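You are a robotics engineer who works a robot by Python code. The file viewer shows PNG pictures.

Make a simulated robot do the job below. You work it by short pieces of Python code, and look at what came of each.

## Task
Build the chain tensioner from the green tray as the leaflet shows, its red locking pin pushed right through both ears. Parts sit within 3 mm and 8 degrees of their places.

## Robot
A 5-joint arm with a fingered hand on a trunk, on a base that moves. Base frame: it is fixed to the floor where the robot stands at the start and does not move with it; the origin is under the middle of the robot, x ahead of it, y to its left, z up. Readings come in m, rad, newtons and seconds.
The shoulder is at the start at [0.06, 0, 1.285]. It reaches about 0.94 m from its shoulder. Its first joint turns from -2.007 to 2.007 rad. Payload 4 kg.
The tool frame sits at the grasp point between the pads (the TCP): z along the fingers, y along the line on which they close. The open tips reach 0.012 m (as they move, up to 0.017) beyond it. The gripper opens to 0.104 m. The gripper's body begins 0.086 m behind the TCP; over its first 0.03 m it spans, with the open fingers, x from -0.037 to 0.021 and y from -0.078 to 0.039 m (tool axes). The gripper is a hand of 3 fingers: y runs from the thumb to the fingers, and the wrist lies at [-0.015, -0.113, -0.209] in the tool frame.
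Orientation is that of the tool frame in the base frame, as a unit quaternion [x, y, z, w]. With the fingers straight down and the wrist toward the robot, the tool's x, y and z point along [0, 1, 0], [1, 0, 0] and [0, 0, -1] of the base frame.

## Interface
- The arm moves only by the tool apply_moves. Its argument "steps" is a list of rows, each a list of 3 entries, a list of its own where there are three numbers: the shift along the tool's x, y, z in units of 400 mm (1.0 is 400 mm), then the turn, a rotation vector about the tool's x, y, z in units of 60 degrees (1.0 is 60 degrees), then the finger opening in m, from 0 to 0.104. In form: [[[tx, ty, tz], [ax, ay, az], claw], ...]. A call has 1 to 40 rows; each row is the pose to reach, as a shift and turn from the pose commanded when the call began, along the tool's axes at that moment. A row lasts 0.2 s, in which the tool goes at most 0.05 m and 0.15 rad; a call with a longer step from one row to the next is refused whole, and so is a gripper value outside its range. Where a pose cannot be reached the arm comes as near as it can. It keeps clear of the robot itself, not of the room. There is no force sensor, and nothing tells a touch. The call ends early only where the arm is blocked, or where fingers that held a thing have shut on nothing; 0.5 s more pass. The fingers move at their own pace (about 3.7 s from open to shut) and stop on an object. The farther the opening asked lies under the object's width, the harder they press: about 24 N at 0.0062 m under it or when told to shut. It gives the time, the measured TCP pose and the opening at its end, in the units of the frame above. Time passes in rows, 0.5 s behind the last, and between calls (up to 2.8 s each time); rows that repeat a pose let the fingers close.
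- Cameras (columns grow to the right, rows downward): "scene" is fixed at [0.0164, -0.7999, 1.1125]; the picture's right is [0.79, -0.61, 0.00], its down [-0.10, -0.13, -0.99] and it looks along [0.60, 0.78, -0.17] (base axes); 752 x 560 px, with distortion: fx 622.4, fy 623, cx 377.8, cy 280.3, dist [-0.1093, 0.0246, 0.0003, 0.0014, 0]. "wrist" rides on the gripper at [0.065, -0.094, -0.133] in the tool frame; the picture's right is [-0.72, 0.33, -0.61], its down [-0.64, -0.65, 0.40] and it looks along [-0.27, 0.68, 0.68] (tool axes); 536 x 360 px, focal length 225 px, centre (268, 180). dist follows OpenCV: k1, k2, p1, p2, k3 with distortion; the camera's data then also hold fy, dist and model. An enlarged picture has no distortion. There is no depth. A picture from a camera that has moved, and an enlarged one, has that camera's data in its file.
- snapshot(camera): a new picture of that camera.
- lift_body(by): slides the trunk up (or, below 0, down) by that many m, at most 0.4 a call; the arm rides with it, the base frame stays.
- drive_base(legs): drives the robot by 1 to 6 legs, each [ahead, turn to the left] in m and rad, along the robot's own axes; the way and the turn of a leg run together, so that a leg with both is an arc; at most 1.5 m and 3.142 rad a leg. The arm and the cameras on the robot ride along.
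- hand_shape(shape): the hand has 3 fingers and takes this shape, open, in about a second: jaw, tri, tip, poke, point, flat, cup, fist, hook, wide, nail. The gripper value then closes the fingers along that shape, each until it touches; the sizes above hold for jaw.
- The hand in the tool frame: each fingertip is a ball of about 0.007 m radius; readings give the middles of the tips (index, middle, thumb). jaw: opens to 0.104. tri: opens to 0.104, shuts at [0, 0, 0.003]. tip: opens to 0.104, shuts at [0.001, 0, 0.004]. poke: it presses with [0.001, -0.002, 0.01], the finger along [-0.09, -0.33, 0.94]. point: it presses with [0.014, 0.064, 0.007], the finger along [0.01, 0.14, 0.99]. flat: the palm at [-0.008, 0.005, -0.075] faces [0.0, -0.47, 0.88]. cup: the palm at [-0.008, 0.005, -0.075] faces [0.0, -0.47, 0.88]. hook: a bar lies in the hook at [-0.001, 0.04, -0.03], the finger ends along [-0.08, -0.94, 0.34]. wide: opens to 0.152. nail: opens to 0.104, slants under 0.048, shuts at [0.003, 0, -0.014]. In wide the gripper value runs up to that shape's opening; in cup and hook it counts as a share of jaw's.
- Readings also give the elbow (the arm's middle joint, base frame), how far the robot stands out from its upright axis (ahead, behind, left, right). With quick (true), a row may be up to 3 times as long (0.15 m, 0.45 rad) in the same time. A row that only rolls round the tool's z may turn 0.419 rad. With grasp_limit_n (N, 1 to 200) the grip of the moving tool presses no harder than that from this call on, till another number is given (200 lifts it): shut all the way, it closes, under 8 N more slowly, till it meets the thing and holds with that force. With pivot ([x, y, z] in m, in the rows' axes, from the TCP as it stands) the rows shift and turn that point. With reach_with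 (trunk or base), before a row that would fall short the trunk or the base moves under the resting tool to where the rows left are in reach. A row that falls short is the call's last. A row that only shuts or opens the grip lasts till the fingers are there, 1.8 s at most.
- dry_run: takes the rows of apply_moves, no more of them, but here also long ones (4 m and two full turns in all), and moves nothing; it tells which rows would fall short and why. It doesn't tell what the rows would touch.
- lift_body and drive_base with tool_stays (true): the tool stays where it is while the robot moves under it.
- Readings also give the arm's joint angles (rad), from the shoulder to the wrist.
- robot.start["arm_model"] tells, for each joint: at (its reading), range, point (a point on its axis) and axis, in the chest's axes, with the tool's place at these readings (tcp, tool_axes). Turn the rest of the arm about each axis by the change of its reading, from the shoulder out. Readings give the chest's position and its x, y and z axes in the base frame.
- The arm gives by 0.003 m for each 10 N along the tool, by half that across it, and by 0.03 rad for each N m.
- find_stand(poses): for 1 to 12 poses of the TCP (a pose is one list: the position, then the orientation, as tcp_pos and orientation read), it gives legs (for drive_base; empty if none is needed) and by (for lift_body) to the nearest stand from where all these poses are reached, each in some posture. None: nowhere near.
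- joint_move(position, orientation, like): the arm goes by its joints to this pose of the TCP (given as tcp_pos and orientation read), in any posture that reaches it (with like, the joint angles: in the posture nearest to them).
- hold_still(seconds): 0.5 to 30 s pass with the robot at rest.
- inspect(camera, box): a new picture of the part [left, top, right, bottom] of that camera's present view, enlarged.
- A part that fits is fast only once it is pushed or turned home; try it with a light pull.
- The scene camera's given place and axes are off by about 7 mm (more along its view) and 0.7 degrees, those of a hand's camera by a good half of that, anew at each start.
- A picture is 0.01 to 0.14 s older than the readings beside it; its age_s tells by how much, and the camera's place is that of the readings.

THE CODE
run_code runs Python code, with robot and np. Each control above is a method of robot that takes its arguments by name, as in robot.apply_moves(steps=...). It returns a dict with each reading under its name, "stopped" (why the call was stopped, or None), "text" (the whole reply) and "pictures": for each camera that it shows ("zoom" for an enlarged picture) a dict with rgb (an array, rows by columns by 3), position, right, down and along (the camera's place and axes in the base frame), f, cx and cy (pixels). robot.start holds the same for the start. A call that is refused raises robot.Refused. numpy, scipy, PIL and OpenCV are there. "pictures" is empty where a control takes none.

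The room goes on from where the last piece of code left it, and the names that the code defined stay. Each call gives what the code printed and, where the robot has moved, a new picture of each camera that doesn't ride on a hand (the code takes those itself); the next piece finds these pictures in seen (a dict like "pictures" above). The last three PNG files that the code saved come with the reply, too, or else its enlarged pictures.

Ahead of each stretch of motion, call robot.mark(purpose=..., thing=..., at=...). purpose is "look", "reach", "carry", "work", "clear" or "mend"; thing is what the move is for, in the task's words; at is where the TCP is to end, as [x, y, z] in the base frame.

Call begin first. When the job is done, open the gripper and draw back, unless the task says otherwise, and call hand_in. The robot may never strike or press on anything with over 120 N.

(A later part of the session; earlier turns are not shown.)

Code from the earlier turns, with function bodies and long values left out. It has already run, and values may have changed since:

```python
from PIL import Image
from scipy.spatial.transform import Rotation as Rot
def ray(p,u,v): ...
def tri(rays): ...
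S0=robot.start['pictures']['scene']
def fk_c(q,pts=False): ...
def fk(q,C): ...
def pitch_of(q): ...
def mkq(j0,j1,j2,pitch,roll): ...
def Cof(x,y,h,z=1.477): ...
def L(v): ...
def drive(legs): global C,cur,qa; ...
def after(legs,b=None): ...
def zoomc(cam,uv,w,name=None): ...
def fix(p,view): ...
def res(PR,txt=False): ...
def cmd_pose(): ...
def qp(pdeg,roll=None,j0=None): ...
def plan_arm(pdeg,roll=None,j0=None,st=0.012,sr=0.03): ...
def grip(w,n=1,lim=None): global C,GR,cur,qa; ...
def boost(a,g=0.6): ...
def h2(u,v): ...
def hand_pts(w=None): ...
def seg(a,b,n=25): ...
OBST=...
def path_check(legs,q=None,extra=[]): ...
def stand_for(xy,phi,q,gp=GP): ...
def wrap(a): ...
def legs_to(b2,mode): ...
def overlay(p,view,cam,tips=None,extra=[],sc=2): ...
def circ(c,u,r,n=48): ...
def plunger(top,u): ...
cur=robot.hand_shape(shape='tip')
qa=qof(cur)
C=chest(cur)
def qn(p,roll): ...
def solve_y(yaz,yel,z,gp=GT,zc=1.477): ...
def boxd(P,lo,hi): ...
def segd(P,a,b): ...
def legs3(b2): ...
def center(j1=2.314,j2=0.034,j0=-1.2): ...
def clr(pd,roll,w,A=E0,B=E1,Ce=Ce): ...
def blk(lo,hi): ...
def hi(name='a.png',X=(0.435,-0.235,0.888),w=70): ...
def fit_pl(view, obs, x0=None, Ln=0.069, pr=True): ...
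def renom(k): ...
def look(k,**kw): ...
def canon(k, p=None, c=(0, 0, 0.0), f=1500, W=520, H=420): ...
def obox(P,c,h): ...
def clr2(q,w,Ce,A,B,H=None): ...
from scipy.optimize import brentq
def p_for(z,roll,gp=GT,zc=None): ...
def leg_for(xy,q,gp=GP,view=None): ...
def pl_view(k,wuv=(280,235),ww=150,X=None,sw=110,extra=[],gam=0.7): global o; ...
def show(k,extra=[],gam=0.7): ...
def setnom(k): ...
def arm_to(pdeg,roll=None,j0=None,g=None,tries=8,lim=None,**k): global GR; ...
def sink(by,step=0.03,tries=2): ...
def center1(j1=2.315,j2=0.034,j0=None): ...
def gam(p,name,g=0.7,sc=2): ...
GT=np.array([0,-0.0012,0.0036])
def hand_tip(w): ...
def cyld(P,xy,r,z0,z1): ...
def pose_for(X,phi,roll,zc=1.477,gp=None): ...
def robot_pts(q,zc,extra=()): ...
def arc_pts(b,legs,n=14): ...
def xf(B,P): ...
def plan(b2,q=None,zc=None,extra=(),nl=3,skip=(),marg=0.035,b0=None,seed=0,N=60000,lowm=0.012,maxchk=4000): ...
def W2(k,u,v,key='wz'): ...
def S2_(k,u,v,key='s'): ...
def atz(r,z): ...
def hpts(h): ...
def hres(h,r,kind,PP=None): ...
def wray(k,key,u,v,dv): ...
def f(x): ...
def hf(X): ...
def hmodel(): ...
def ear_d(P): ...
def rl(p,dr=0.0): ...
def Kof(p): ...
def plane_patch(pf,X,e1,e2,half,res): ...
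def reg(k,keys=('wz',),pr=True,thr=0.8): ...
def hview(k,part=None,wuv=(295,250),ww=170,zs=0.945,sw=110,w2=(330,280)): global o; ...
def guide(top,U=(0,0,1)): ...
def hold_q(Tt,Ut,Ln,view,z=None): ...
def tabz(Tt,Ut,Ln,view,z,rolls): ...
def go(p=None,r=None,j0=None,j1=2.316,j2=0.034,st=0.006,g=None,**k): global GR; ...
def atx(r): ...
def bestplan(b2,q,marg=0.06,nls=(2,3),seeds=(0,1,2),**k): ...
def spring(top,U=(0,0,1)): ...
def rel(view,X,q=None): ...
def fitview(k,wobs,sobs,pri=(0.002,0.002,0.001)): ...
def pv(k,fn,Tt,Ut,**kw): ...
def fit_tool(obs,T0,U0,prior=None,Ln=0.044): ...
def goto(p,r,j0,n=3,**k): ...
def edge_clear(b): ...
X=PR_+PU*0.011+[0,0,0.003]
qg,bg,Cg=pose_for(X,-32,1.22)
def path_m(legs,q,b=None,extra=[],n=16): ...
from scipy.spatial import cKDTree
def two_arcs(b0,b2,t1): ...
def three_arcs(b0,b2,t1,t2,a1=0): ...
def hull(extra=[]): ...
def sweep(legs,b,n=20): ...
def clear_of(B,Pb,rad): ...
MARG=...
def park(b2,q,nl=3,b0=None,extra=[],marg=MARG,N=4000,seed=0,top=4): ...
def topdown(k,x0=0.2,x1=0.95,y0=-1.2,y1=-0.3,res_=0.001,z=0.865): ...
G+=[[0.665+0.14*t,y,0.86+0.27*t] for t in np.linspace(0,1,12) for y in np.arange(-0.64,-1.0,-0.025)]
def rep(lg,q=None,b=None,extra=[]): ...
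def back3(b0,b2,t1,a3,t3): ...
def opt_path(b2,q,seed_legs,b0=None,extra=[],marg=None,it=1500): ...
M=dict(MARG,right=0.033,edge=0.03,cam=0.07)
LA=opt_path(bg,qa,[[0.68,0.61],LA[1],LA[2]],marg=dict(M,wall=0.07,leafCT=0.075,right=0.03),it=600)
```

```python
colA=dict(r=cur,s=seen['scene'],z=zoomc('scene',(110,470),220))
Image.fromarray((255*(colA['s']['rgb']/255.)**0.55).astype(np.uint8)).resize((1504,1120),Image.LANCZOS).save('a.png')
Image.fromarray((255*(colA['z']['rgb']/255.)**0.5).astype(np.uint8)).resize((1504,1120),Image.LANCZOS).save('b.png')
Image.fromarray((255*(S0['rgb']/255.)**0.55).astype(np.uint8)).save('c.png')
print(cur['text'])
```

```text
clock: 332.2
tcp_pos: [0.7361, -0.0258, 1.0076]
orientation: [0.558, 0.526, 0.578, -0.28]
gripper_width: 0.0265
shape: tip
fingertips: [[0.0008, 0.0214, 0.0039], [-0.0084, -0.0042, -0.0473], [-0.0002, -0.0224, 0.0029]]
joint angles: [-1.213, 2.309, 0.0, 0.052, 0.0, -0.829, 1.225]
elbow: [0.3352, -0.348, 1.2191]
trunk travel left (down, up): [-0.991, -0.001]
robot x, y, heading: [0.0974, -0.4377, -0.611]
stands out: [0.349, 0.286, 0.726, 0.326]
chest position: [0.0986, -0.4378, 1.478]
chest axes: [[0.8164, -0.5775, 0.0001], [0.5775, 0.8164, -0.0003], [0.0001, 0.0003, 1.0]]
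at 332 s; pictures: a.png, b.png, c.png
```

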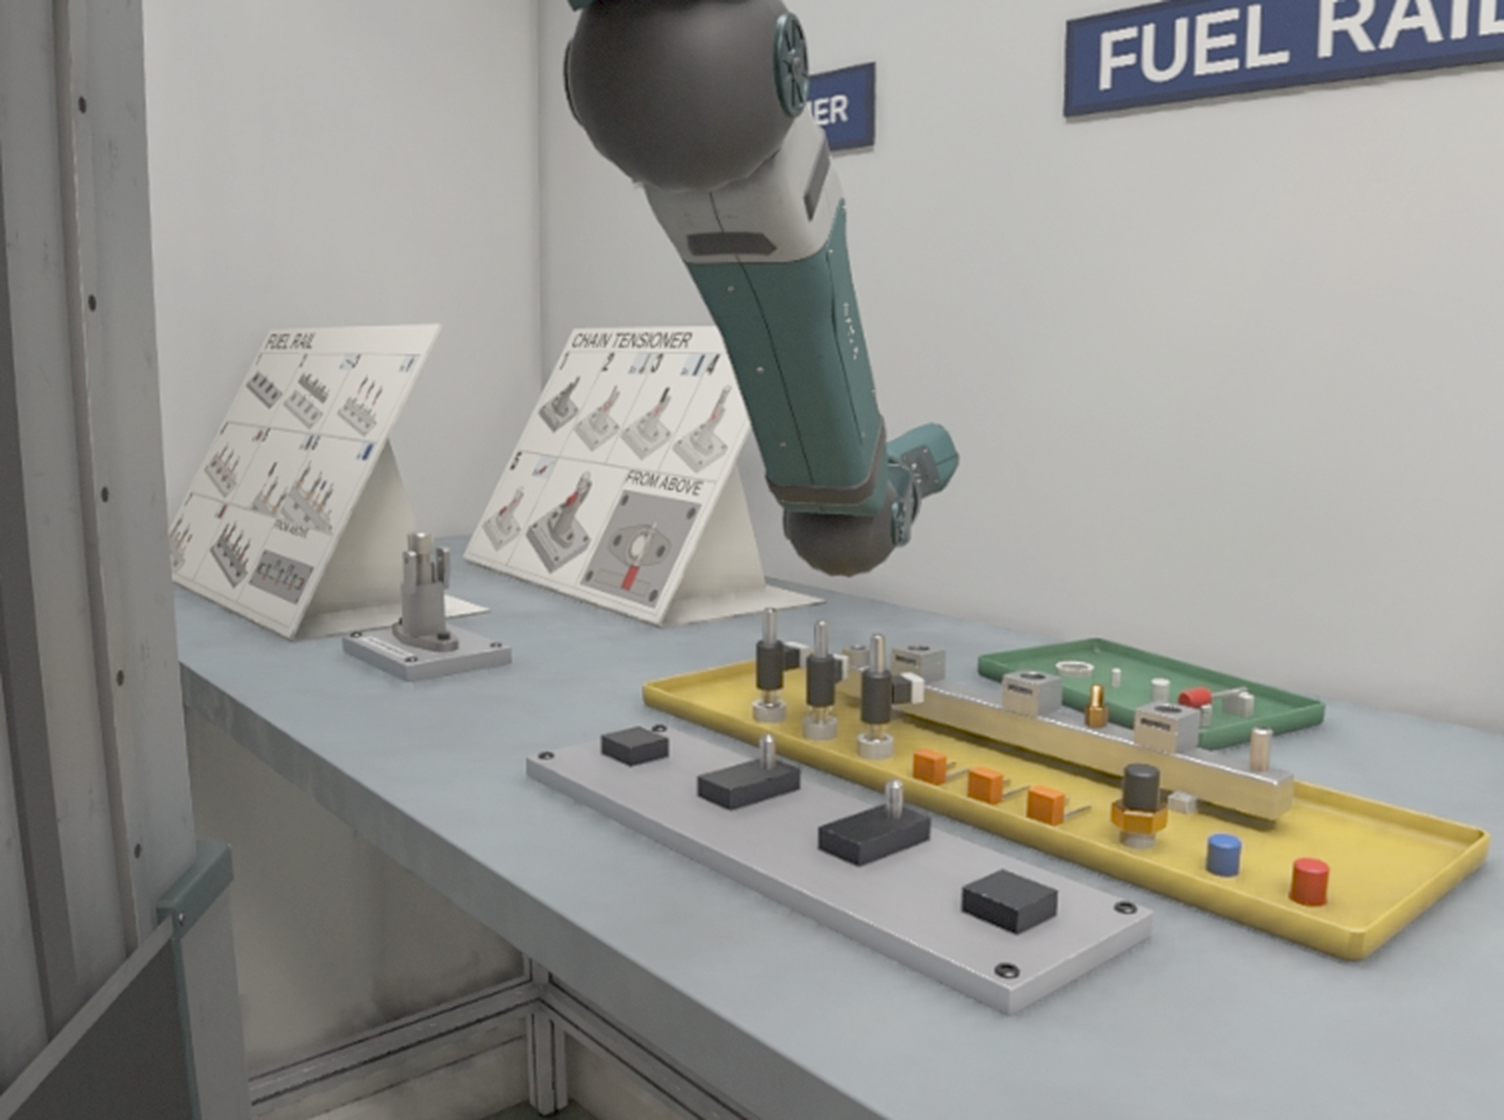

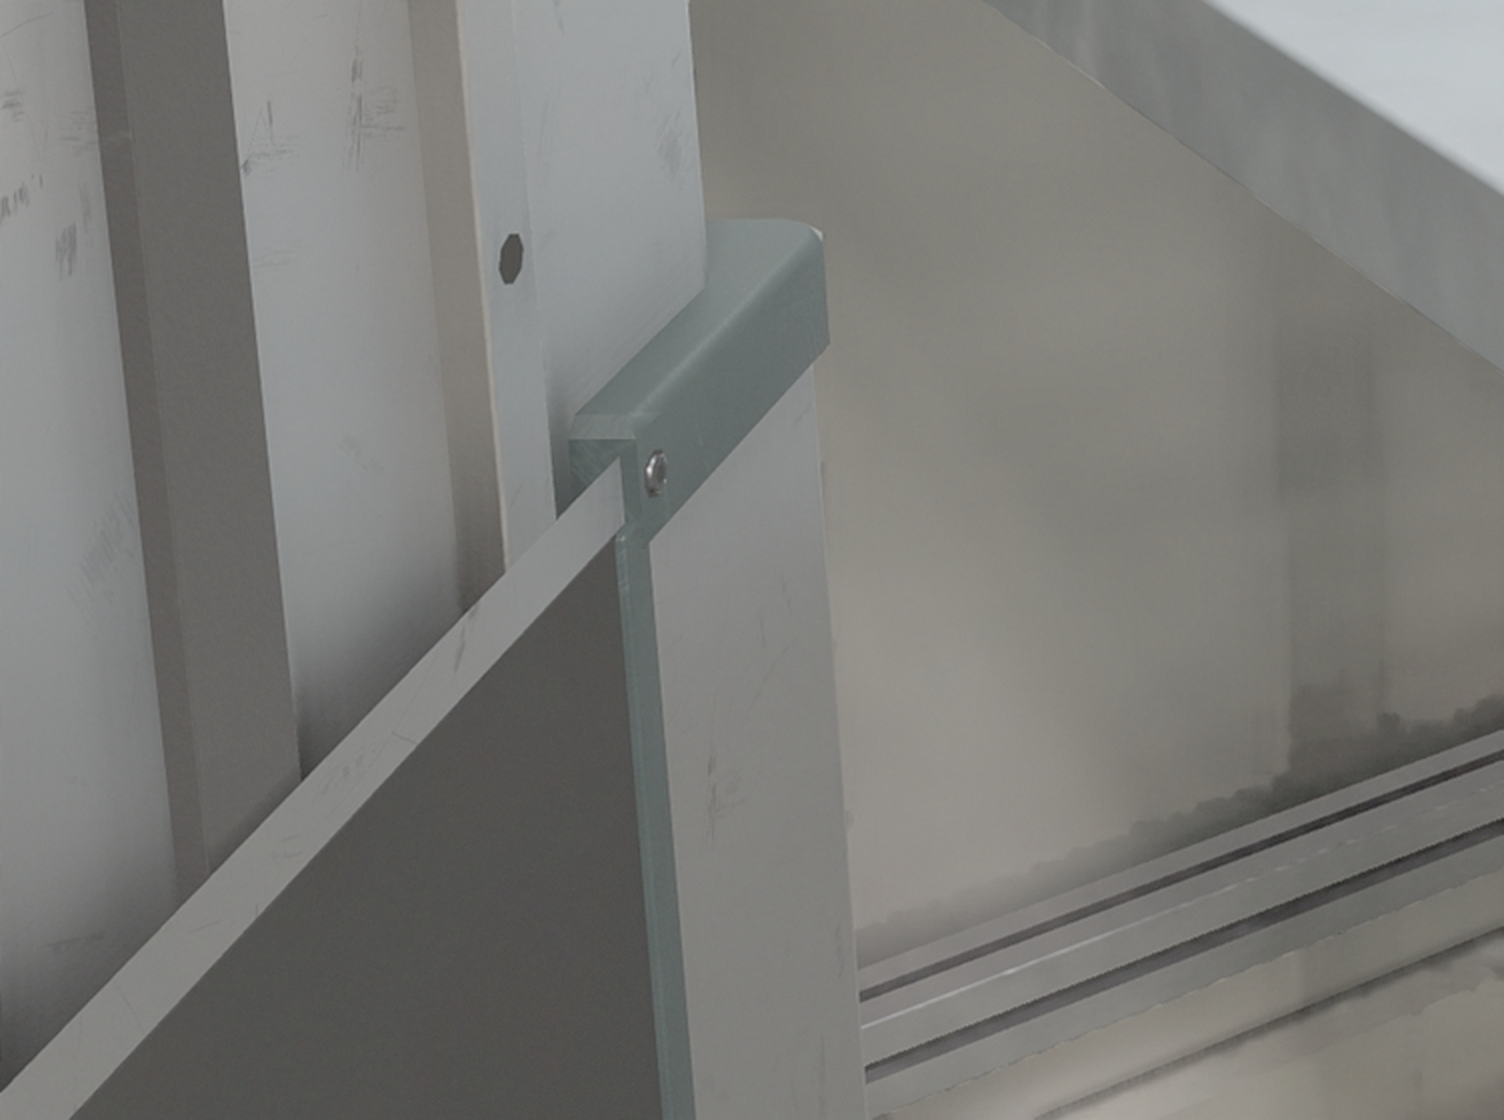

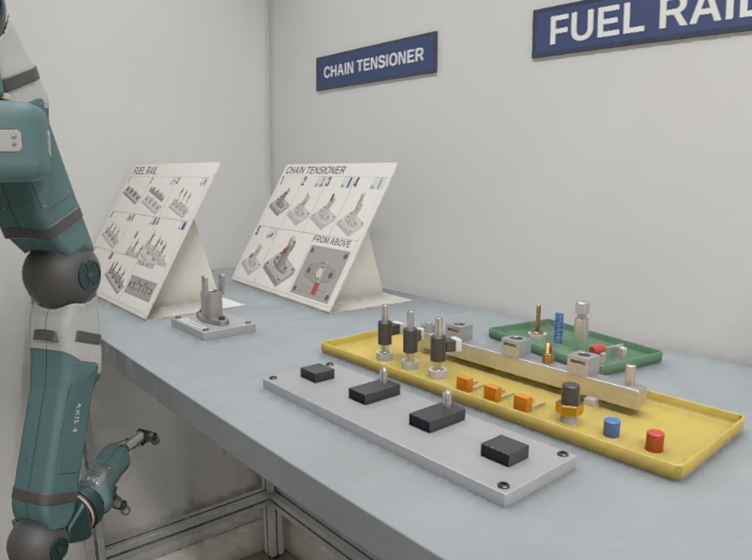

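```python
zf=fix(colA['z'],'S');sf_=fix(colA['s'],'S')
def rb(p,u,v):
    oo,d=ray(p,(u+.5)/2-.5,(v+.5)/2-.5);return C[1].T@(oo-np.r_[C[0][:2],0]),C[1].T@d
for z in (0.92,0.94,0.95,0.96,0.97):print(z,atz(rb(zf,640,425),z),atz(rb(zf,822,230),z),atz(rb(zf,705,285),z))
def atx(r,x):return r[0]+r[1]*(x-r[0][0])/r[1][0]
def aty(r,y):return r[0]+r[1]*(y-r[0][1])/r[1][1]
for x in (0.0,-0.01):
    print([atx(rb(zf,*uv),x).round(3) for uv in ((620,455),(300,780),(0,1090))],[atx(rb(sf_,*uv),x).round(3) for uv in ((172,918),(0,1095))])
print([aty(rb(zf,*uv),-0.03).round(3) for uv in ((620,455),(300,780),(0,1090))])
print([aty(rb(sf_,*uv),-0.03).round(3) for uv in ((83,104),(93,303),(106,494),(121,677),(138,851))])
print([aty(rb(sf_,*uv),0.0).round(3) for uv in ((83,104),(93,303),(106,494),(121,677),(138,851))])
print([aty(rb(sf_,*uv),0.03).round(3) for uv in ((83,104),(93,303),(106,494),(121,677),(138,851))])
```

```text
0.92 [-0.0348  0.0633  0.92  ] [-0.0356  0.1157  0.92  ] [-0.043   0.0998  0.92  ]
0.94 [-0.0154  0.0216  0.94  ] [-0.016   0.0684  0.94  ] [-0.0227  0.0542  0.94  ]
0.95 [-0.0056  0.0007  0.95  ] [-0.0063  0.0448  0.95  ] [-0.0125  0.0314  0.95  ]
0.96 [ 0.0041 -0.0201  0.96  ] [0.0035 0.0212 0.96  ] [-0.0024  0.0087  0.96  ]
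0.97 [ 0.0138 -0.041   0.97  ] [ 0.0133 -0.0025  0.97  ] [ 0.0078 -0.0141  0.97  ]
[array([ 0.   , -0.015,  0.955]), array([ 0.   , -0.068,  0.956]), array([ 0.   , -0.105,  0.956])] [array([ 0.   , -0.016,  0.953]), array([ 0.   , -0.105,  0.956])]
[array([-0.01 ,  0.006,  0.945]), array([-0.01 , -0.051,  0.945]), array([-0.01 , -0.09 ,  0.945])] [array([-0.01 ,  0.005,  0.943]), array([-0.01 , -0.09 ,  0.946])]
[array([ 0.007, -0.03 ,  0.962]), array([-0.022, -0.03 ,  0.933]), array([-0.049, -0.03 ,  0.905])]
[array([-0.   , -0.03 ,  1.167]), array([-0.  , -0.03,  1.12]), array([-0.   , -0.03 ,  1.073]), array([-0.   , -0.03 ,  1.027]), array([-0.001, -0.03 ,  0.979])]
[array([-0.015,  0.   ,  1.173]), array([-0.015,  0.   ,  1.121]), array([-0.015,  0.   ,  1.07 ]), array([-0.015,  0.   ,  1.018]), array([-0.015,  0.   ,  0.967])]
[array([-0.03 ,  0.03 ,  1.179]), array([-0.03 ,  0.03 ,  1.122]), array([-0.03 ,  0.03 ,  1.066]), array([-0.03,  0.03,  1.01]), array([-0.03 ,  0.03 ,  0.954])]
at 332 s; pictures: none, as the robot has not moved
```

```python
COL=np.array([[-0.03,0.13],[-0.03,-0.13],[-0.16,0.13],[-0.16,-0.13]])
def edge_clear(b):
    K=b[:2]+COL@Rot.from_euler('z',b[2]).as_matrix()[:2,:2].T
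    return (0.2426-0.0538*(K[:,1]-0.17)-K[:,0]).min()
_clear_of=clear_of
def clear_of(B,Pb,rad):
    m,P=_clear_of(B,Pb,rad);c,s=np.cos(B[:,2:3]),np.sin(B[:,2:3]);x,y=B[:,:1]+c*COL[:,0]-s*COL[:,1],B[:,1:2]+s*COL[:,0]+c*COL[:,1]
    m['edge']=(0.2426-0.0538*(y-0.17)-x).min();return m,P
b1=np.array(cur['robot x, y, heading'])
for phi in (-24,-27):
    qg,bg,Cg=pose_for(X,phi,1.25)
    for t3 in (0.0,0.05,0.1,0.2):
        lg=two_arcs(b1,bg,bg[2]-b1[2]-t3);rep(lg);print('   mid edge',edge_clear(after(lg[:1])))
```

```text
[[-0.0928, -1.0079], [-0.3201, 0.0]] {'leafFR': 0.35, 'leafCT': 0.115, 'inj': 0.026, 'rail': 0.045, 'housing': 0.269, 'wall': 0.054, 'cam': 0.36, 'right': -0.002, 'lwall': 0.36, 'edge': 0.034, 'basewall': 0.39} base box [ 0.06 -0.44 -1.62] [ 0.1  -0.04 -0.61]
   mid edge 0.0669302632485731
[[-0.1147, -1.0579], [-0.3009, 0.05]] {'leafFR': 0.35, 'leafCT': 0.115, 'inj': 0.026, 'rail': 0.045, 'housing': 0.269, 'wall': 0.059, 'cam': 0.36, 'right': -0.001, 'lwall': 0.36, 'edge': 0.034, 'basewall': 0.39} base box [ 0.05 -0.44 -1.67] [ 0.1  -0.04 -0.61]
   mid edge 0.06533526876748394
[[-0.1369, -1.1079], [-0.2816, 0.1]] {'leafFR': 0.35, 'leafCT': 0.115, 'inj': 0.026, 'rail': 0.046, 'housing': 0.269, 'wall': 0.063, 'cam': 0.36, 'right': -0.0, 'lwall': 0.36, 'edge': 0.034, 'basewall': 0.39} base box [ 0.04 -0.44 -1.72] [ 0.1  -0.04 -0.61]
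   mid edge 0.06311598906630239
[[-0.1816, -1.2079], [-0.2426, 0.2]] {'leafFR': 0.35, 'leafCT': 0.115, 'inj': 0.026, 'rail': 0.047, 'housing': 0.269, 'wall': 0.07, 'cam': 0.351, 'right': 0.009, 'lwall': 0.36, 'edge': 0.034, 'basewall': 0.39} base box [ 0.03 -0.44 -1.82] [ 0.1  -0.04 -0.61]
   mid edge 0.05682830870076891
[[-0.1037, -1.0602], [-0.3457, 0.0]] {'leafFR': 0.35, 'leafCT': 0.115, 'inj': 0.023, 'rail': 0.045, 'housing': 0.269, 'wall': 0.055, 'cam': 0.36, 'right': -0.005, 'lwall': 0.36, 'edge': 0.008, 'basewall': 0.342} base box [ 0.06 -0.44 -1.67] [ 0.1  -0.   -0.61]
   mid edge 0.06099332261549806
[[-0.1265, -1.1102], [-0.326, 0.05]] {'leafFR': 0.35, 'leafCT': 0.115, 'inj': 0.023, 'rail': 0.046, 'housing': 0.269, 'wall': 0.06, 'cam': 0.36, 'right': 0.002, 'lwall': 0.36, 'edge': 0.008, 'basewall': 0.342} base box [ 0.05 -0.44 -1.72] [ 0.1  -0.   -0.61]
   mid edge 0.05928283505957582
[[-0.1496, -1.1602], [-0.3062, 0.1]] {'leafFR': 0.35, 'leafCT': 0.115, 'inj': 0.023, 'rail': 0.047, 'housing': 0.269, 'wall': 0.064, 'cam': 0.36, 'right': 0.004, 'lwall': 0.36, 'edge': 0.008, 'basewall': 0.342} base box [ 0.04 -0.44 -1.77] [ 0.1  -0.   -0.61]
   mid edge 0.05692185093089849
[[-0.1962, -1.2602], [-0.266, 0.2]] {'leafFR': 0.35, 'leafCT': 0.115, 'inj': 0.023, 'rail': 0.047, 'housing': 0.269, 'wall': 0.071, 'cam': 0.332, 'right': 0.007, 'lwall': 0.36, 'edge': 0.008, 'basewall': 0.342} base box [ 0.03 -0.44 -1.87] [ 0.1  -0.   -0.61]
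   mid edge 0.050273609030914795
at 332 s; pictures: none, as the robot has not moved
```

```python
G=np.array(G);n0=len([1 for x in np.arange(0.3,0.9,0.025) for y in np.arange(-0.55,-1.3,-0.025)])
OBST['right']=G[:n0];OBST['leafCP']=G[n0:];TREE={k:cKDTree(v) for k,v in OBST.items()}
M=dict(MARG,right=0.03,edge=0.005,cam=0.07,leafCP=0.06)
qg,bg,Cg=pose_for(X,-27,1.25)
for t3 in (0.3,0.4,0.5,0.6):
    lg=two_arcs(b1,bg,bg[2]-b1[2]-t3);rep(lg)
LB=opt_path(bg,qa,[[-0.05,-0.8],[-0.25,-0.5],[-0.2,0.25]],it=800)
LB2=opt_path(bg,qa,[[0.0,-0.8],[-0.3,-0.3],[-0.15,0.05]],it=800)
```

```text
[[-0.2435, -1.3602], [-0.2253, 0.3]] {'leafFR': 0.35, 'leafCT': 0.115, 'inj': 0.023, 'rail': 0.047, 'housing': 0.269, 'wall': 0.077, 'cam': 0.296, 'right': 0.036, 'lwall': 0.36, 'leafCP': 0.026, 'edge': 0.008, 'basewall': 0.342} base box [ 0.02 -0.44 -1.97] [ 0.1  -0.   -0.61]
[[-0.2915, -1.4602], [-0.184, 0.4]] {'leafFR': 0.35, 'leafCT': 0.115, 'inj': 0.023, 'rail': 0.048, 'housing': 0.269, 'wall': 0.082, 'cam': 0.264, 'right': 0.036, 'lwall': 0.36, 'leafCP': 0.045, 'edge': 0.004, 'basewall': 0.342} base box [ 0.01 -0.44 -2.07] [ 0.1  -0.   -0.61]
[[-0.3402, -1.5602], [-0.1421, 0.5]] {'leafFR': 0.35, 'leafCT': 0.115, 'inj': 0.023, 'rail': 0.049, 'housing': 0.269, 'wall': 0.086, 'cam': 0.238, 'right': 0.037, 'lwall': 0.36, 'leafCP': 0.055, 'edge': -0.002, 'basewall': 0.342} base box [ 0.   -0.44 -2.17] [ 0.1  -0.   -0.61]
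[[-0.3896, -1.6602], [-0.0997, 0.6]] {'leafFR': 0.35, 'leafCT': 0.115, 'inj': 0.023, 'rail': 0.05, 'housing': 0.269, 'wall': 0.09, 'cam': 0.216, 'right': 0.036, 'lwall': 0.36, 'leafCP': 0.07, 'edge': -0.012, 'basewall': 0.322} base box [-0.   -0.44 -2.27] [ 0.1  -0.   -0.61]
cost 2.00 [[-0.0698, -0.6893], [-0.3152, -0.6465], [-0.0708, 0.2755]] {'leafFR': 0.35, 'leafCT': 0.115, 'inj': 0.023, 'rail': 0.045, 'housing': 0.269, 'wall': 0.056, 'cam': 0.36, 'right': 0.05, 'lwall': 0.36, 'leafCP': 0.058, 'edge': -0.004, 'basewall': 0.341} base box [ 0.04 -0.44 -1.95] [ 0.1  -0.   -0.61]
cost 1.92 [[-0.1941, -0.7247], [-0.0392, -0.873], [-0.2601, 0.5374]] {'leafFR': 0.35, 'leafCT': 0.115, 'inj': 0.023, 'rail': 0.051, 'housing': 0.269, 'wall': 0.097, 'cam': 0.133, 'right': 0.033, 'lwall': 0.36, 'leafCP': 0.057, 'edge': 0.005, 'basewall': 0.342} base box [-0.01 -0.44 -2.21] [ 0.1  -0.   -0.61]
at 332 s; pictures: none, as the robot has not moved
```

```python
lg=two_arcs(b1,bg,bg[2]-b1[2]-0.5)
CA=C
drive([np.array(lg[0])*0.55])
if not cur['stopped']:
    colB=dict(r=cur,s=robot.snapshot(camera='scene')['pictures']['scene'],z=zoomc('scene',(90,400),180));CB=C
    Image.fromarray((255*(colB['z']['rgb']/255.)**0.5).astype(np.uint8)).resize((1504,1120),Image.LANCZOS).save('b.png')
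    w=robot.snapshot(camera='wrist')['pictures']['wrist'];Image.fromarray(w['rgb']).resize((1072,720)).save('c.png')
```

```text
drive [0.0918, -0.4303, -0.655] [-1.213  2.307  0.054 -0.831  1.225] [0.7456, -0.0471, 1.0072] ["stopped in leg 1: the robot was blocked (arm near the robot's body); the commanded pose is now the measured one"] dt 2.0
at 334 s; pictures: scene
```

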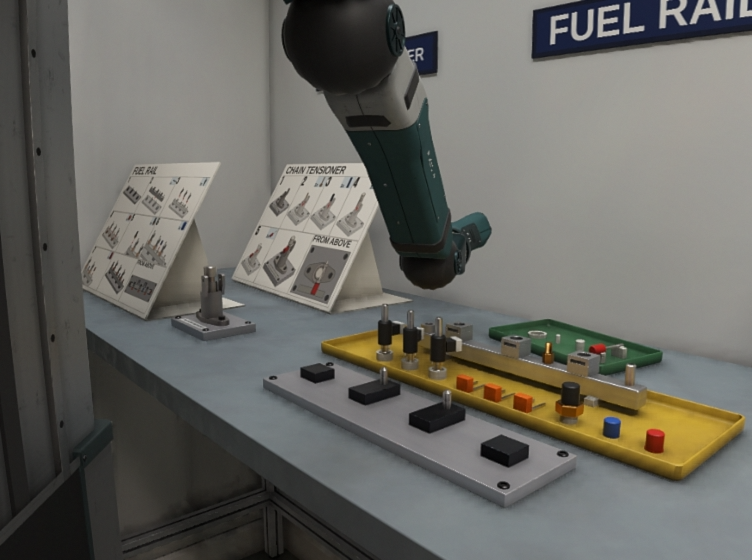

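```python
go(-2,1.25,-1.213,j1=2.319,j2=0.042)
b1=np.array(cur['robot x, y, heading']);lg=two_arcs(b1,bg,bg[2]-b1[2]-0.5);rep(lg)
if not cur['stopped'] and qa[1]>=2.311:
  drive([np.array(lg[0])*0.54])
  if not cur['stopped']:
    colB=dict(r=cur,s=robot.snapshot(camera='scene')['pictures']['scene'],z=zoomc('scene',(90,400),180));CB=C
    Image.fromarray((255*(colB['z']['rgb']/255.)**0.5).astype(np.uint8)).resize((1504,1120),Image.LANCZOS).save('b.png')
    w=robot.snapshot(camera='wrist')['pictures']['wrist'];Image.fromarray(w['rgb']).resize((1072,720)).save('c.png')
```

```text
[-1.213  2.318  0.045 -0.822  1.248] pitch -1.7 [0.7425, -0.0484, 1.0023] 0.0265 []
[[-0.3338, -1.5162], [-0.1372, 0.5]] {'leafFR': 0.36, 'leafCT': 0.137, 'inj': 0.019, 'rail': 0.046, 'housing': 0.284, 'wall': 0.086, 'cam': 0.242, 'right': 0.033, 'lwall': 0.36, 'leafCP': 0.057, 'edge': -0.003, 'basewall': 0.342} base box [ 0.01 -0.43 -2.17] [ 0.09 -0.   -0.66]
drive [-0.0004, -0.2754, -1.462] [-1.213  2.33   0.019 -0.812  1.248] [0.7323, -0.4852, 1.0053] [] dt 2.5
at 338 s; pictures: scene, b.png, c.png
```

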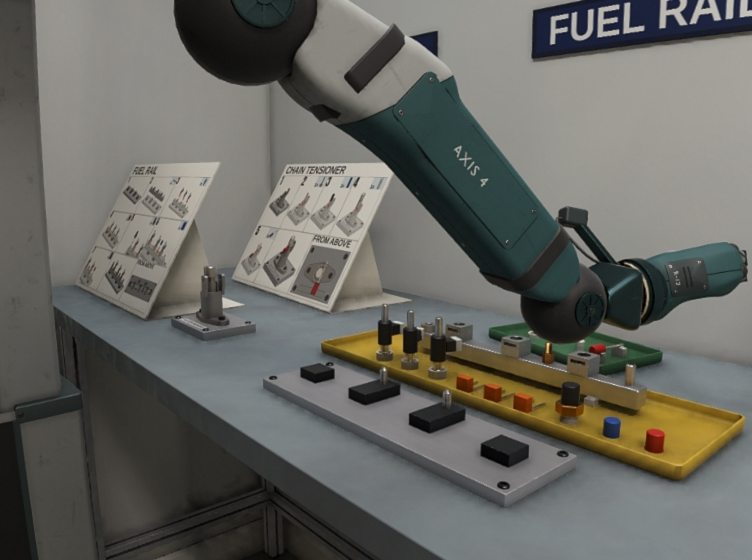

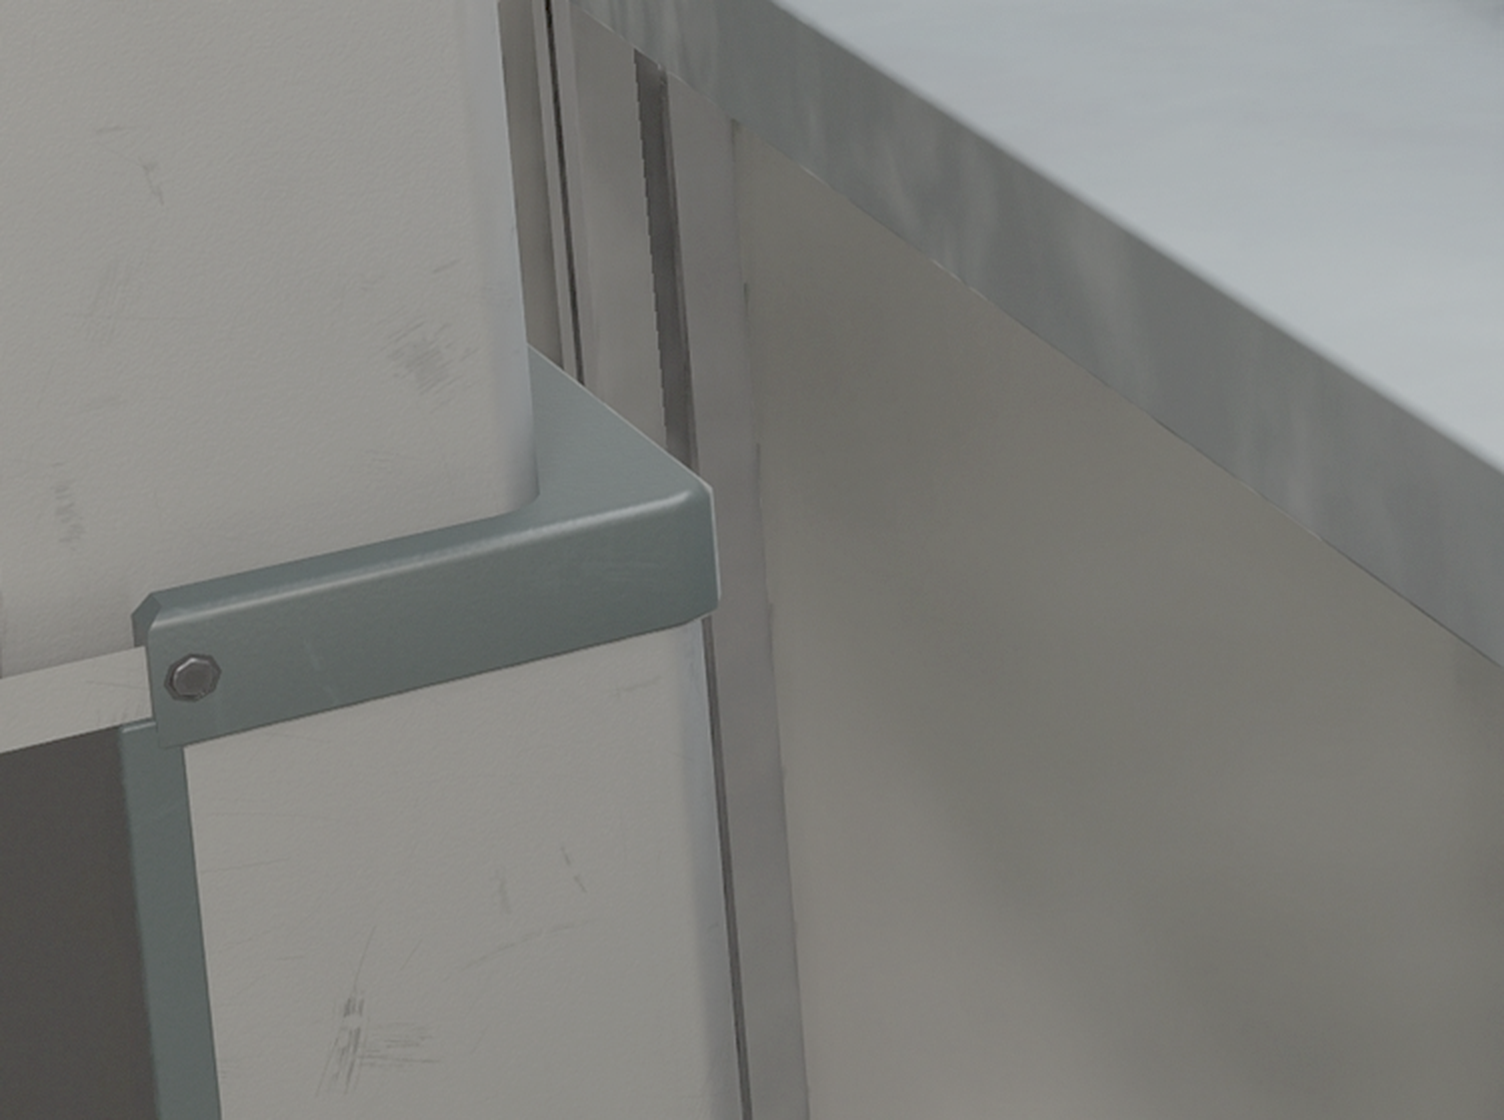

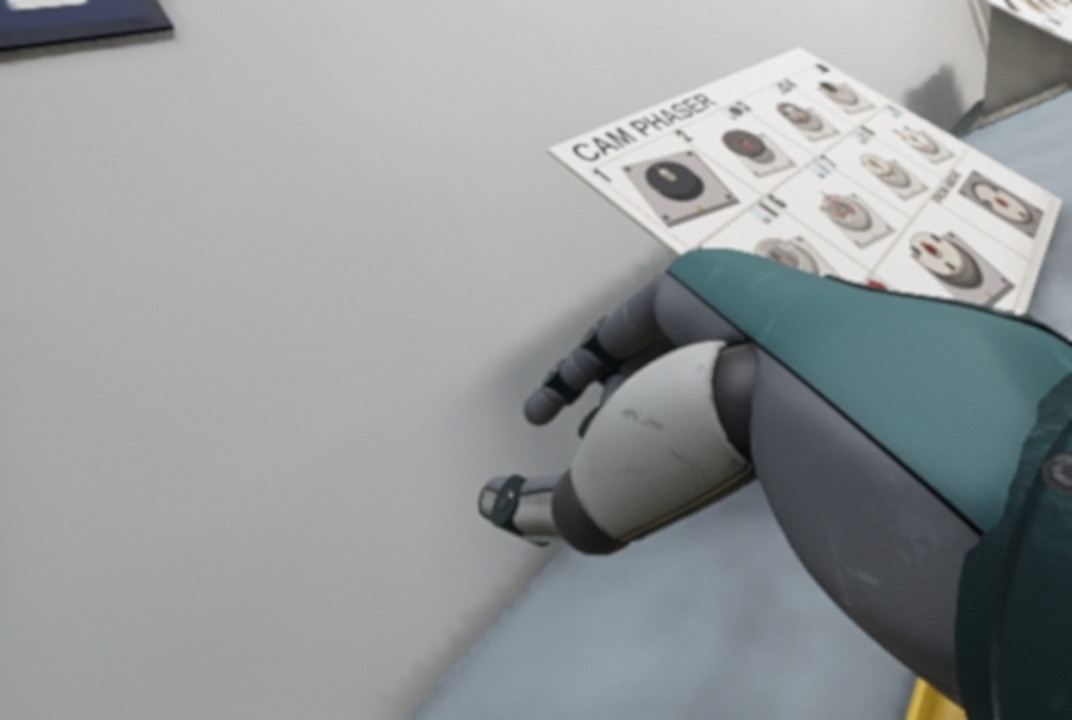

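```python
def rbc(p,u,v,Cc):
    oo,d=ray(fix(p,'S'),(u+.5)/2-.5,(v+.5)/2-.5);d=Cc[1].T@d;return Cc[1].T@(oo-np.r_[Cc[0][:2],0]),d/np.linalg.norm(d)
print(tri([rbc(colA['z'],656,472,CA),rbc(colB['z'],194,677,CB)]))
K,_=tri([rbc(colA['z'],820,235,CA),rbc(colB['z'],705,490,CB)]);print(K,_)
print(atz(rbc(colB['z'],530,345,CB),K[2]),atz(rbc(colB['z'],712,488,CB),K[2]),atx(rbc(colB['z'],742,1110,CB),K[0]-0.003))
print(tri([W2('v87',501,173,key='w'),W2('v45',594,66,key='w'),ray(w,274.5,75.5)]))
```

```text
(array([-0.0402,  0.0778,  0.9073]), [np.float64(0.00010521672451425757), np.float64(0.00010521672451411909)])
[-0.0421  0.1306  0.9137] [np.float64(0.0006769818905290376), np.float64(0.0006769818905289687)]
[-0.1126  0.1322  0.9137] [-0.0442  0.1321  0.9137] [-0.0451  0.1301  0.8367]
(array([ 0.8232, -0.6404,  1.1225]), [np.float64(0.001688704474187218), np.float64(0.0017852545285110546), np.float64(0.0012693704029887074)])
at 338 s; pictures: none, as the robot has not moved
```

```python
COL=np.array([[-0.04,0.133],[-0.04,-0.133],[-0.21,0.133],[-0.21,-0.133]])
def pose_for2(X,phi,roll,j0=-1.213,j1=2.322,j2=0.036,zc=1.477,gp=None):
    gp=GT if gp is None else gp
    p=brentq(lambda p:(lambda a:(a[0]+a[1]@gp)[2])(fk(mkq(j0,j1,j2,p,roll),Cof(0,0,0,zc)))-X[2]+0.0005,-0.6,0.9)
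    q=mkq(j0,j1,j2,p,roll);b=stand_for(X,phi,q,gp);return q,b,Cof(*b,zc+0.0005)
for phi in (-23,-24,-25):
    qg,bg,Cg=pose_for2(X,phi,1.17);print(phi,qg,np.degrees(pitch_of(qg)),bg,edge_clear(bg))
qg,bg,Cg=pose_for2(X,-24,1.17)
M=dict(MARG,right=0.03,edge=0.022,cam=0.07,leafCP=0.055,inj=0.015)
L2=opt_path(bg,qa,[[-0.1,-0.6],[-0.15,0.4]],it=300)
L3=opt_path(bg,qa,[[0.1,0.4],[-0.1,-0.8],[-0.25,0.2]],it=800)
L4=opt_path(bg,qa,[[0.0,-0.6],[-0.15,0.1],[-0.1,0.3]],it=800)
```

```text
-23 [-1.213   2.322   0.036  -0.3096  1.17  ] 27.363506464871296 [ 0.0708 -0.0506 -1.6144] 0.03068137134600879
-24 [-1.213   2.322   0.036  -0.3096  1.17  ] 27.363506464871296 [ 0.0761 -0.039  -1.6319] 0.021328048929653537
-25 [-1.213   2.322   0.036  -0.3096  1.17  ] 27.363506464871296 [ 0.0816 -0.0275 -1.6493] 0.011825970763955501
cost 2.61 [[-0.0072, -0.6784], [-0.2441, 0.5086]] {'leafFR': 0.36, 'leafCT': 0.36, 'inj': 0.026, 'rail': 0.052, 'housing': 0.36, 'wall': 0.128, 'cam': 0.165, 'right': 0.032, 'lwall': 0.36, 'leafCP': 0.046, 'edge': 0.006, 'basewall': 0.388} base box [-0.   -0.28 -2.14] [ 0.08 -0.04 -1.46]
cost 3.21 [[0.0319, 0.7321], [-0.0453, -1.3772], [-0.2353, 0.4752]] {'leafFR': 0.267, 'leafCT': 0.06, 'inj': 0.018, 'rail': 0.049, 'housing': 0.19, 'wall': 0.111, 'cam': 0.188, 'right': 0.035, 'lwall': 0.36, 'leafCP': 0.049, 'edge': 0.007, 'basewall': 0.388} base box [-0.   -0.3  -2.11] [ 0.08 -0.04 -0.73]
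cost 2.48 [[0.0027, -0.6424], [-0.0113, -0.0081], [-0.2425, 0.4806]] {'leafFR': 0.36, 'leafCT': 0.36, 'inj': 0.026, 'rail': 0.052, 'housing': 0.36, 'wall': 0.128, 'cam': 0.179, 'right': 0.033, 'lwall': 0.36, 'leafCP': 0.045, 'edge': 0.007, 'basewall': 0.388} base box [-0.   -0.28 -2.11] [ 0.08 -0.04 -1.46]
at 338 s; pictures: none, as the robot has not moved
```

```python
drive([[0.0,-0.65]])
if not cur['stopped']:
    colC=dict(r=cur,s=robot.snapshot(camera='scene')['pictures']['scene'],z=zoomc('scene',(110,400),220));CC=C
    Image.fromarray((255*(colC['z']['rgb']/255.)**0.5).astype(np.uint8)).resize((1504,1120),Image.LANCZOS).save('b.png')
    w=robot.snapshot(camera='wrist')['pictures']['wrist'];Image.fromarray(w['rgb']).resize((1072,720)).save('c.png')
```

```text
drive [0.0049, -0.2768, -1.492] [-1.213  2.325  0.028 -0.815  1.248] [0.7261, -0.5041, 1.0047] ["stopped in leg 1: the robot was blocked (arm near the robot's body); the commanded pose is now the measured one"] dt 2.0
at 340 s; pictures: scene
```

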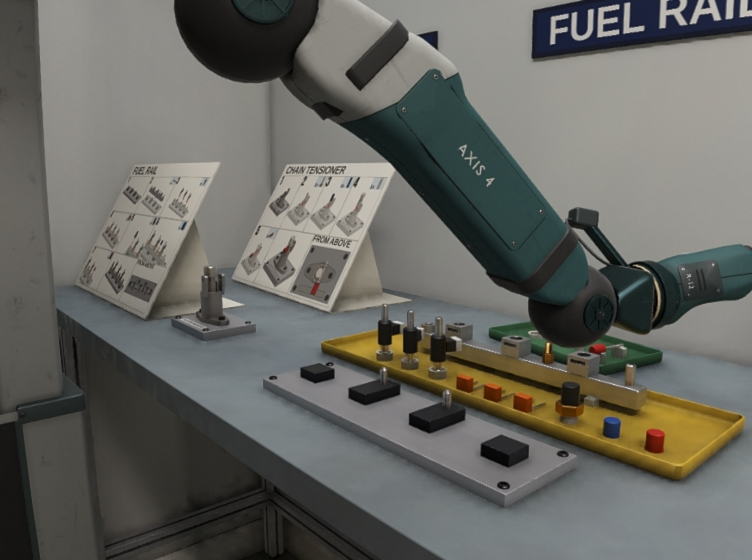

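```python
go(-2,1.2,-1.213,j1=2.315,j2=0.036)
def colpic():
    global colC,CC
    colC=dict(r=cur,s=robot.snapshot(camera='scene')['pictures']['scene'],z=zoomc('scene',(110,400),220));CC=C
    Image.fromarray((255*(colC['z']['rgb']/255.)**0.5).astype(np.uint8)).resize((1504,1120),Image.LANCZOS).save('b.png')
    w=robot.snapshot(camera='wrist')['pictures']['wrist'];Image.fromarray(w['rgb']).resize((1072,720)).save('c.png')
if not cur['stopped'] and 2.310<=qa[1]<=2.321:
    drive([[0.0,-0.6]])
    if not cur['stopped']:colpic()
```

```text
[-1.213  2.309  0.049 -0.822  1.203] pitch -2.0 [0.7297, -0.503, 1.0056] 0.0265 []
at 341 s; pictures: scene
```

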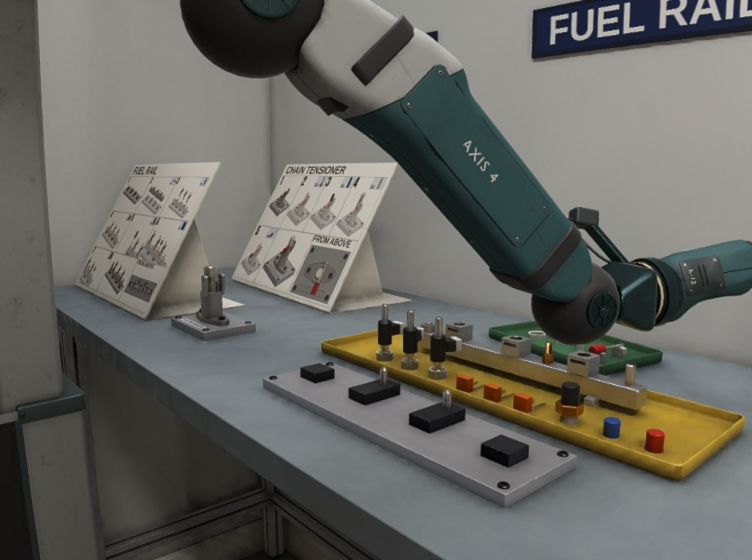

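```python
center1(2.317,0.036)
if not cur['stopped'] and 2.3095<=qa[1]<=2.322:
    drive([[0.0,-0.6]])
    if not cur['stopped']:colpic()
```

```text
[-1.213  2.309  0.047 -0.82   1.203] pitch -2.0 [0.7297, -0.5029, 1.0055] 0.0265 []
at 342 s; pictures: scene
```

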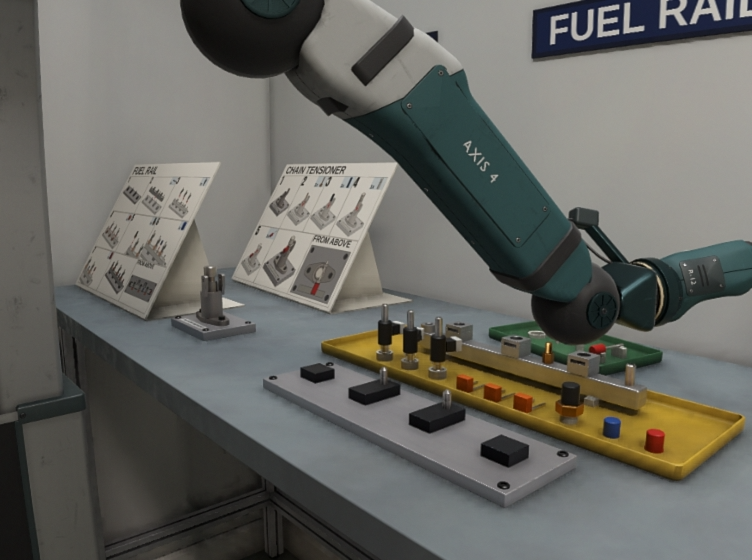

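```python
for j0 in (-1.26,-1.24,-1.213,-1.19,-1.17):
    s_=''
    for j1 in np.arange(2.296,2.345,0.002):
        q2=mkq(j0,j1,0.04,pitch_of(qa),qa[4]);qm=mkq(j0,2.314,0.04,pitch_of(qa),qa[4])
        PR=[fk_c(qa+(qm-qa)*t) for t in np.linspace(0,1,9)[1:]]+[fk_c(qm+(q2-qm)*t) for t in np.linspace(0,1,9)[1:]]
        s_+=' %d'%len(res(PR))
    print(j0,s_)
```

```text
-1.26  11 11 11 11 11 11 11 11 11 11 11 7 5 4 4 4 3 4 5 5 6 6 7 7 8
-1.24  6 6 6 5 5 4 3 1 0 0 0 0 0 0 0 0 0 1 2 2 3 3 4 4 4
-1.213  5 4 4 3 2 1 0 0 0 0 0 0 0 0 0 0 0 1 2 2 3 3 4 4 4
-1.19  3 3 2 1 0 0 0 0 0 0 0 0 0 0 0 0 0 1 2 2 3 3 4 4 4
-1.17  9 9 9 9 9 9 9 9 9 9 9 9 7 6 5 4 4 4 5 5 5 5 6 6 6
at 342 s; pictures: scene
```

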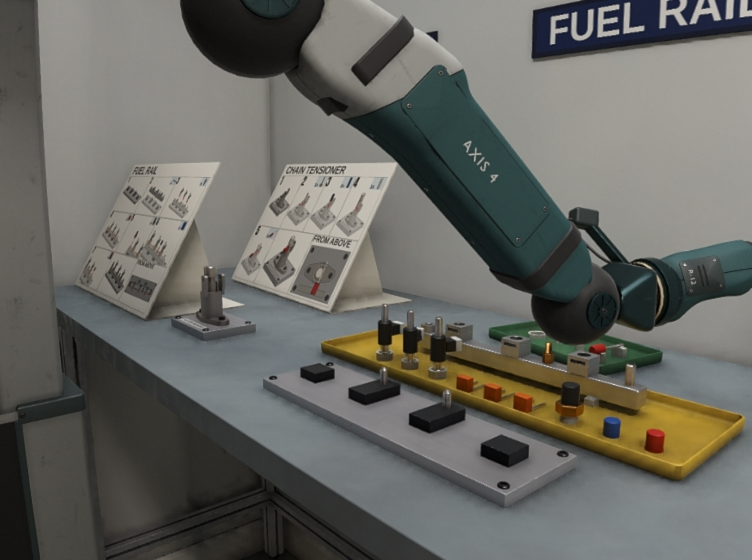

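```python
go(-2,1.17,-1.195,j1=2.318,j2=0.034)
if not cur['stopped'] and 2.307<=qa[1]<=2.324:
    drive([[0.0,-0.58]])
    if not cur['stopped']:colpic()
```

```text
[-1.197  2.32   0.035 -0.82   1.168] pitch -2.1 [0.7247, -0.5162, 1.0043] 0.0265 []
drive [0.0022, -0.2787, -2.069] [-1.196  2.311  0.052 -0.829  1.166] [0.4792, -0.8696, 1.0035] [] dt 2.1
at 345 s; pictures: scene, b.png, c.png
```

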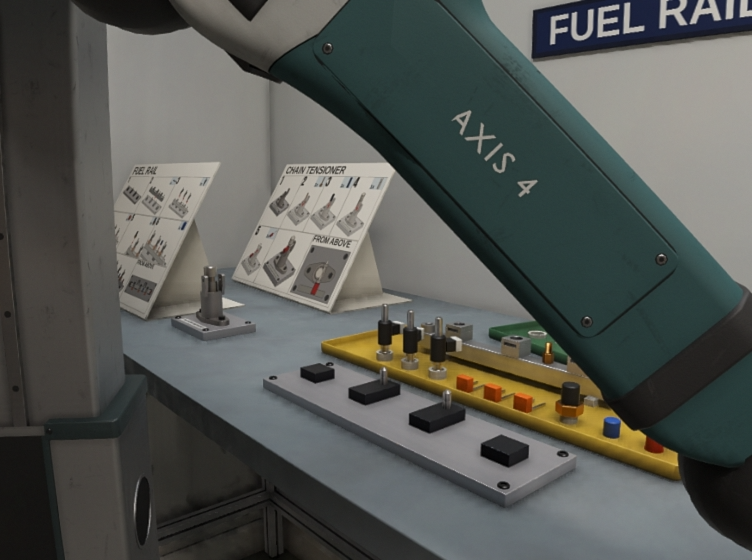

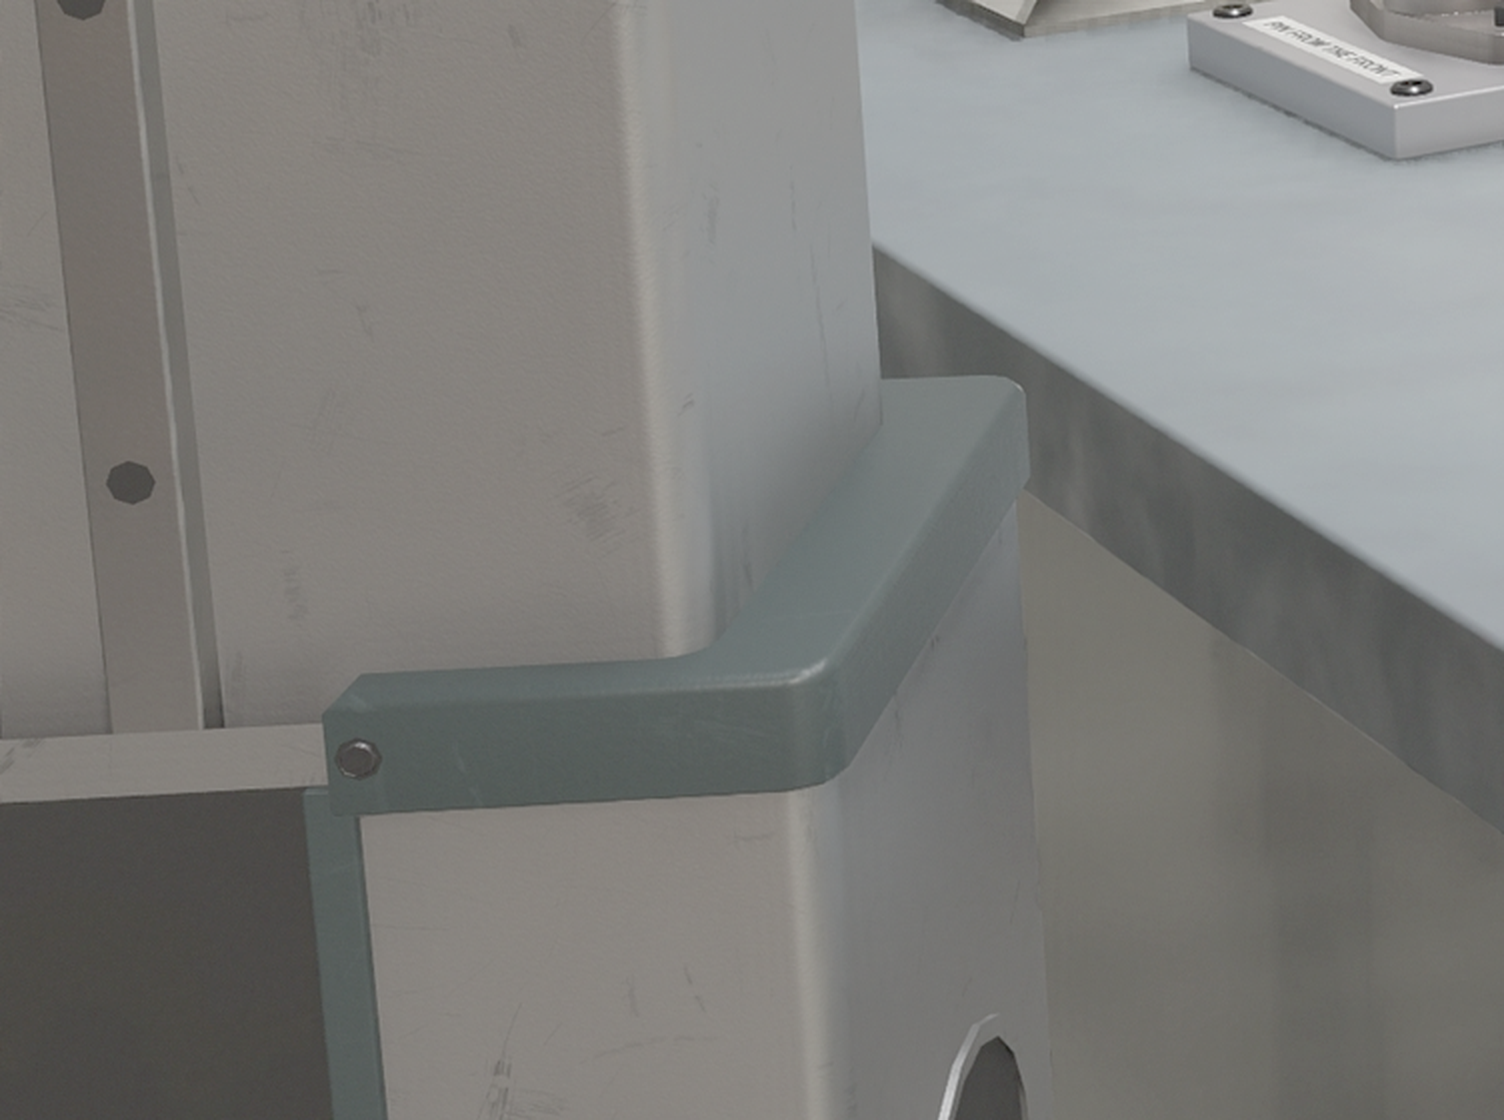

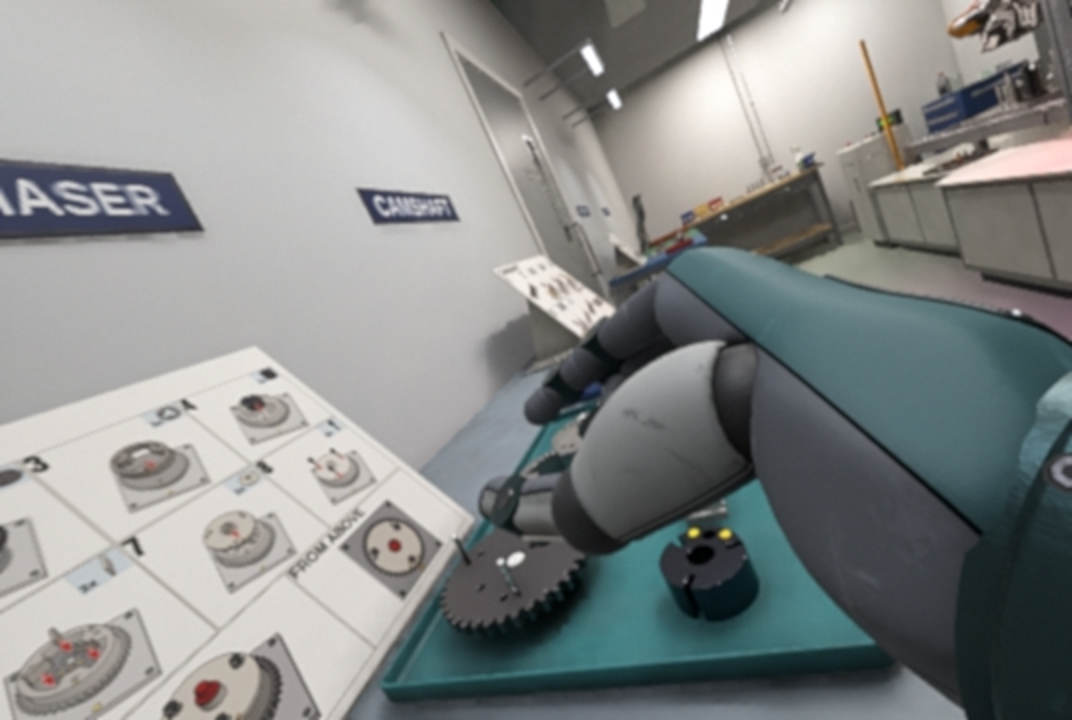

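```python
print(tri([rbc(colA['z'],656,472,CA),rbc(colB['z'],194,677,CB),rbc(colC['z'],358,759,CC)]))
for uv in ((1022,388),(835,675),(960,376)):print(atz(rbc(colC['z'],*uv,CC),0.913))
# table edge
for p_,uvs in ((colC['z'],((875,243),(1200,450),(1500,645))),(colB['z'],((775,2),(1140,238),(1500,470)))):
    for uv in uvs:
        P=atz(ray(fix(p_,'S'),(uv[0]+.5)/2-.5,(uv[1]+.5)/2-.5),0.86);print(P,P[0]-(0.2426-0.0538*(P[1]-0.17)))
```

```text
(array([-0.0403,  0.078 ,  0.907 ]), [np.float64(0.0002696283496151852), np.float64(0.00022386315851776628), np.float64(0.00037953662016827435)])
[-0.154   0.1329  0.913 ]
[-0.0434  0.1332  0.913 ]
[-0.1612  0.1223  0.913 ]
[0.2454 0.0692 0.86  ] -0.002575370829214524
[ 0.2571 -0.1022  0.86  ] -0.00017008869019446982
[ 0.2644 -0.2219  0.86  ] 0.000749383492813116
[0.2339 0.231  0.86  ] -0.005432973917997519
[0.2473 0.0239 0.86  ] -0.003160252540230668
[ 0.257  -0.1243  0.86  ] -0.001398259818322256
at 345 s; pictures: none, as the robot has not moved
```

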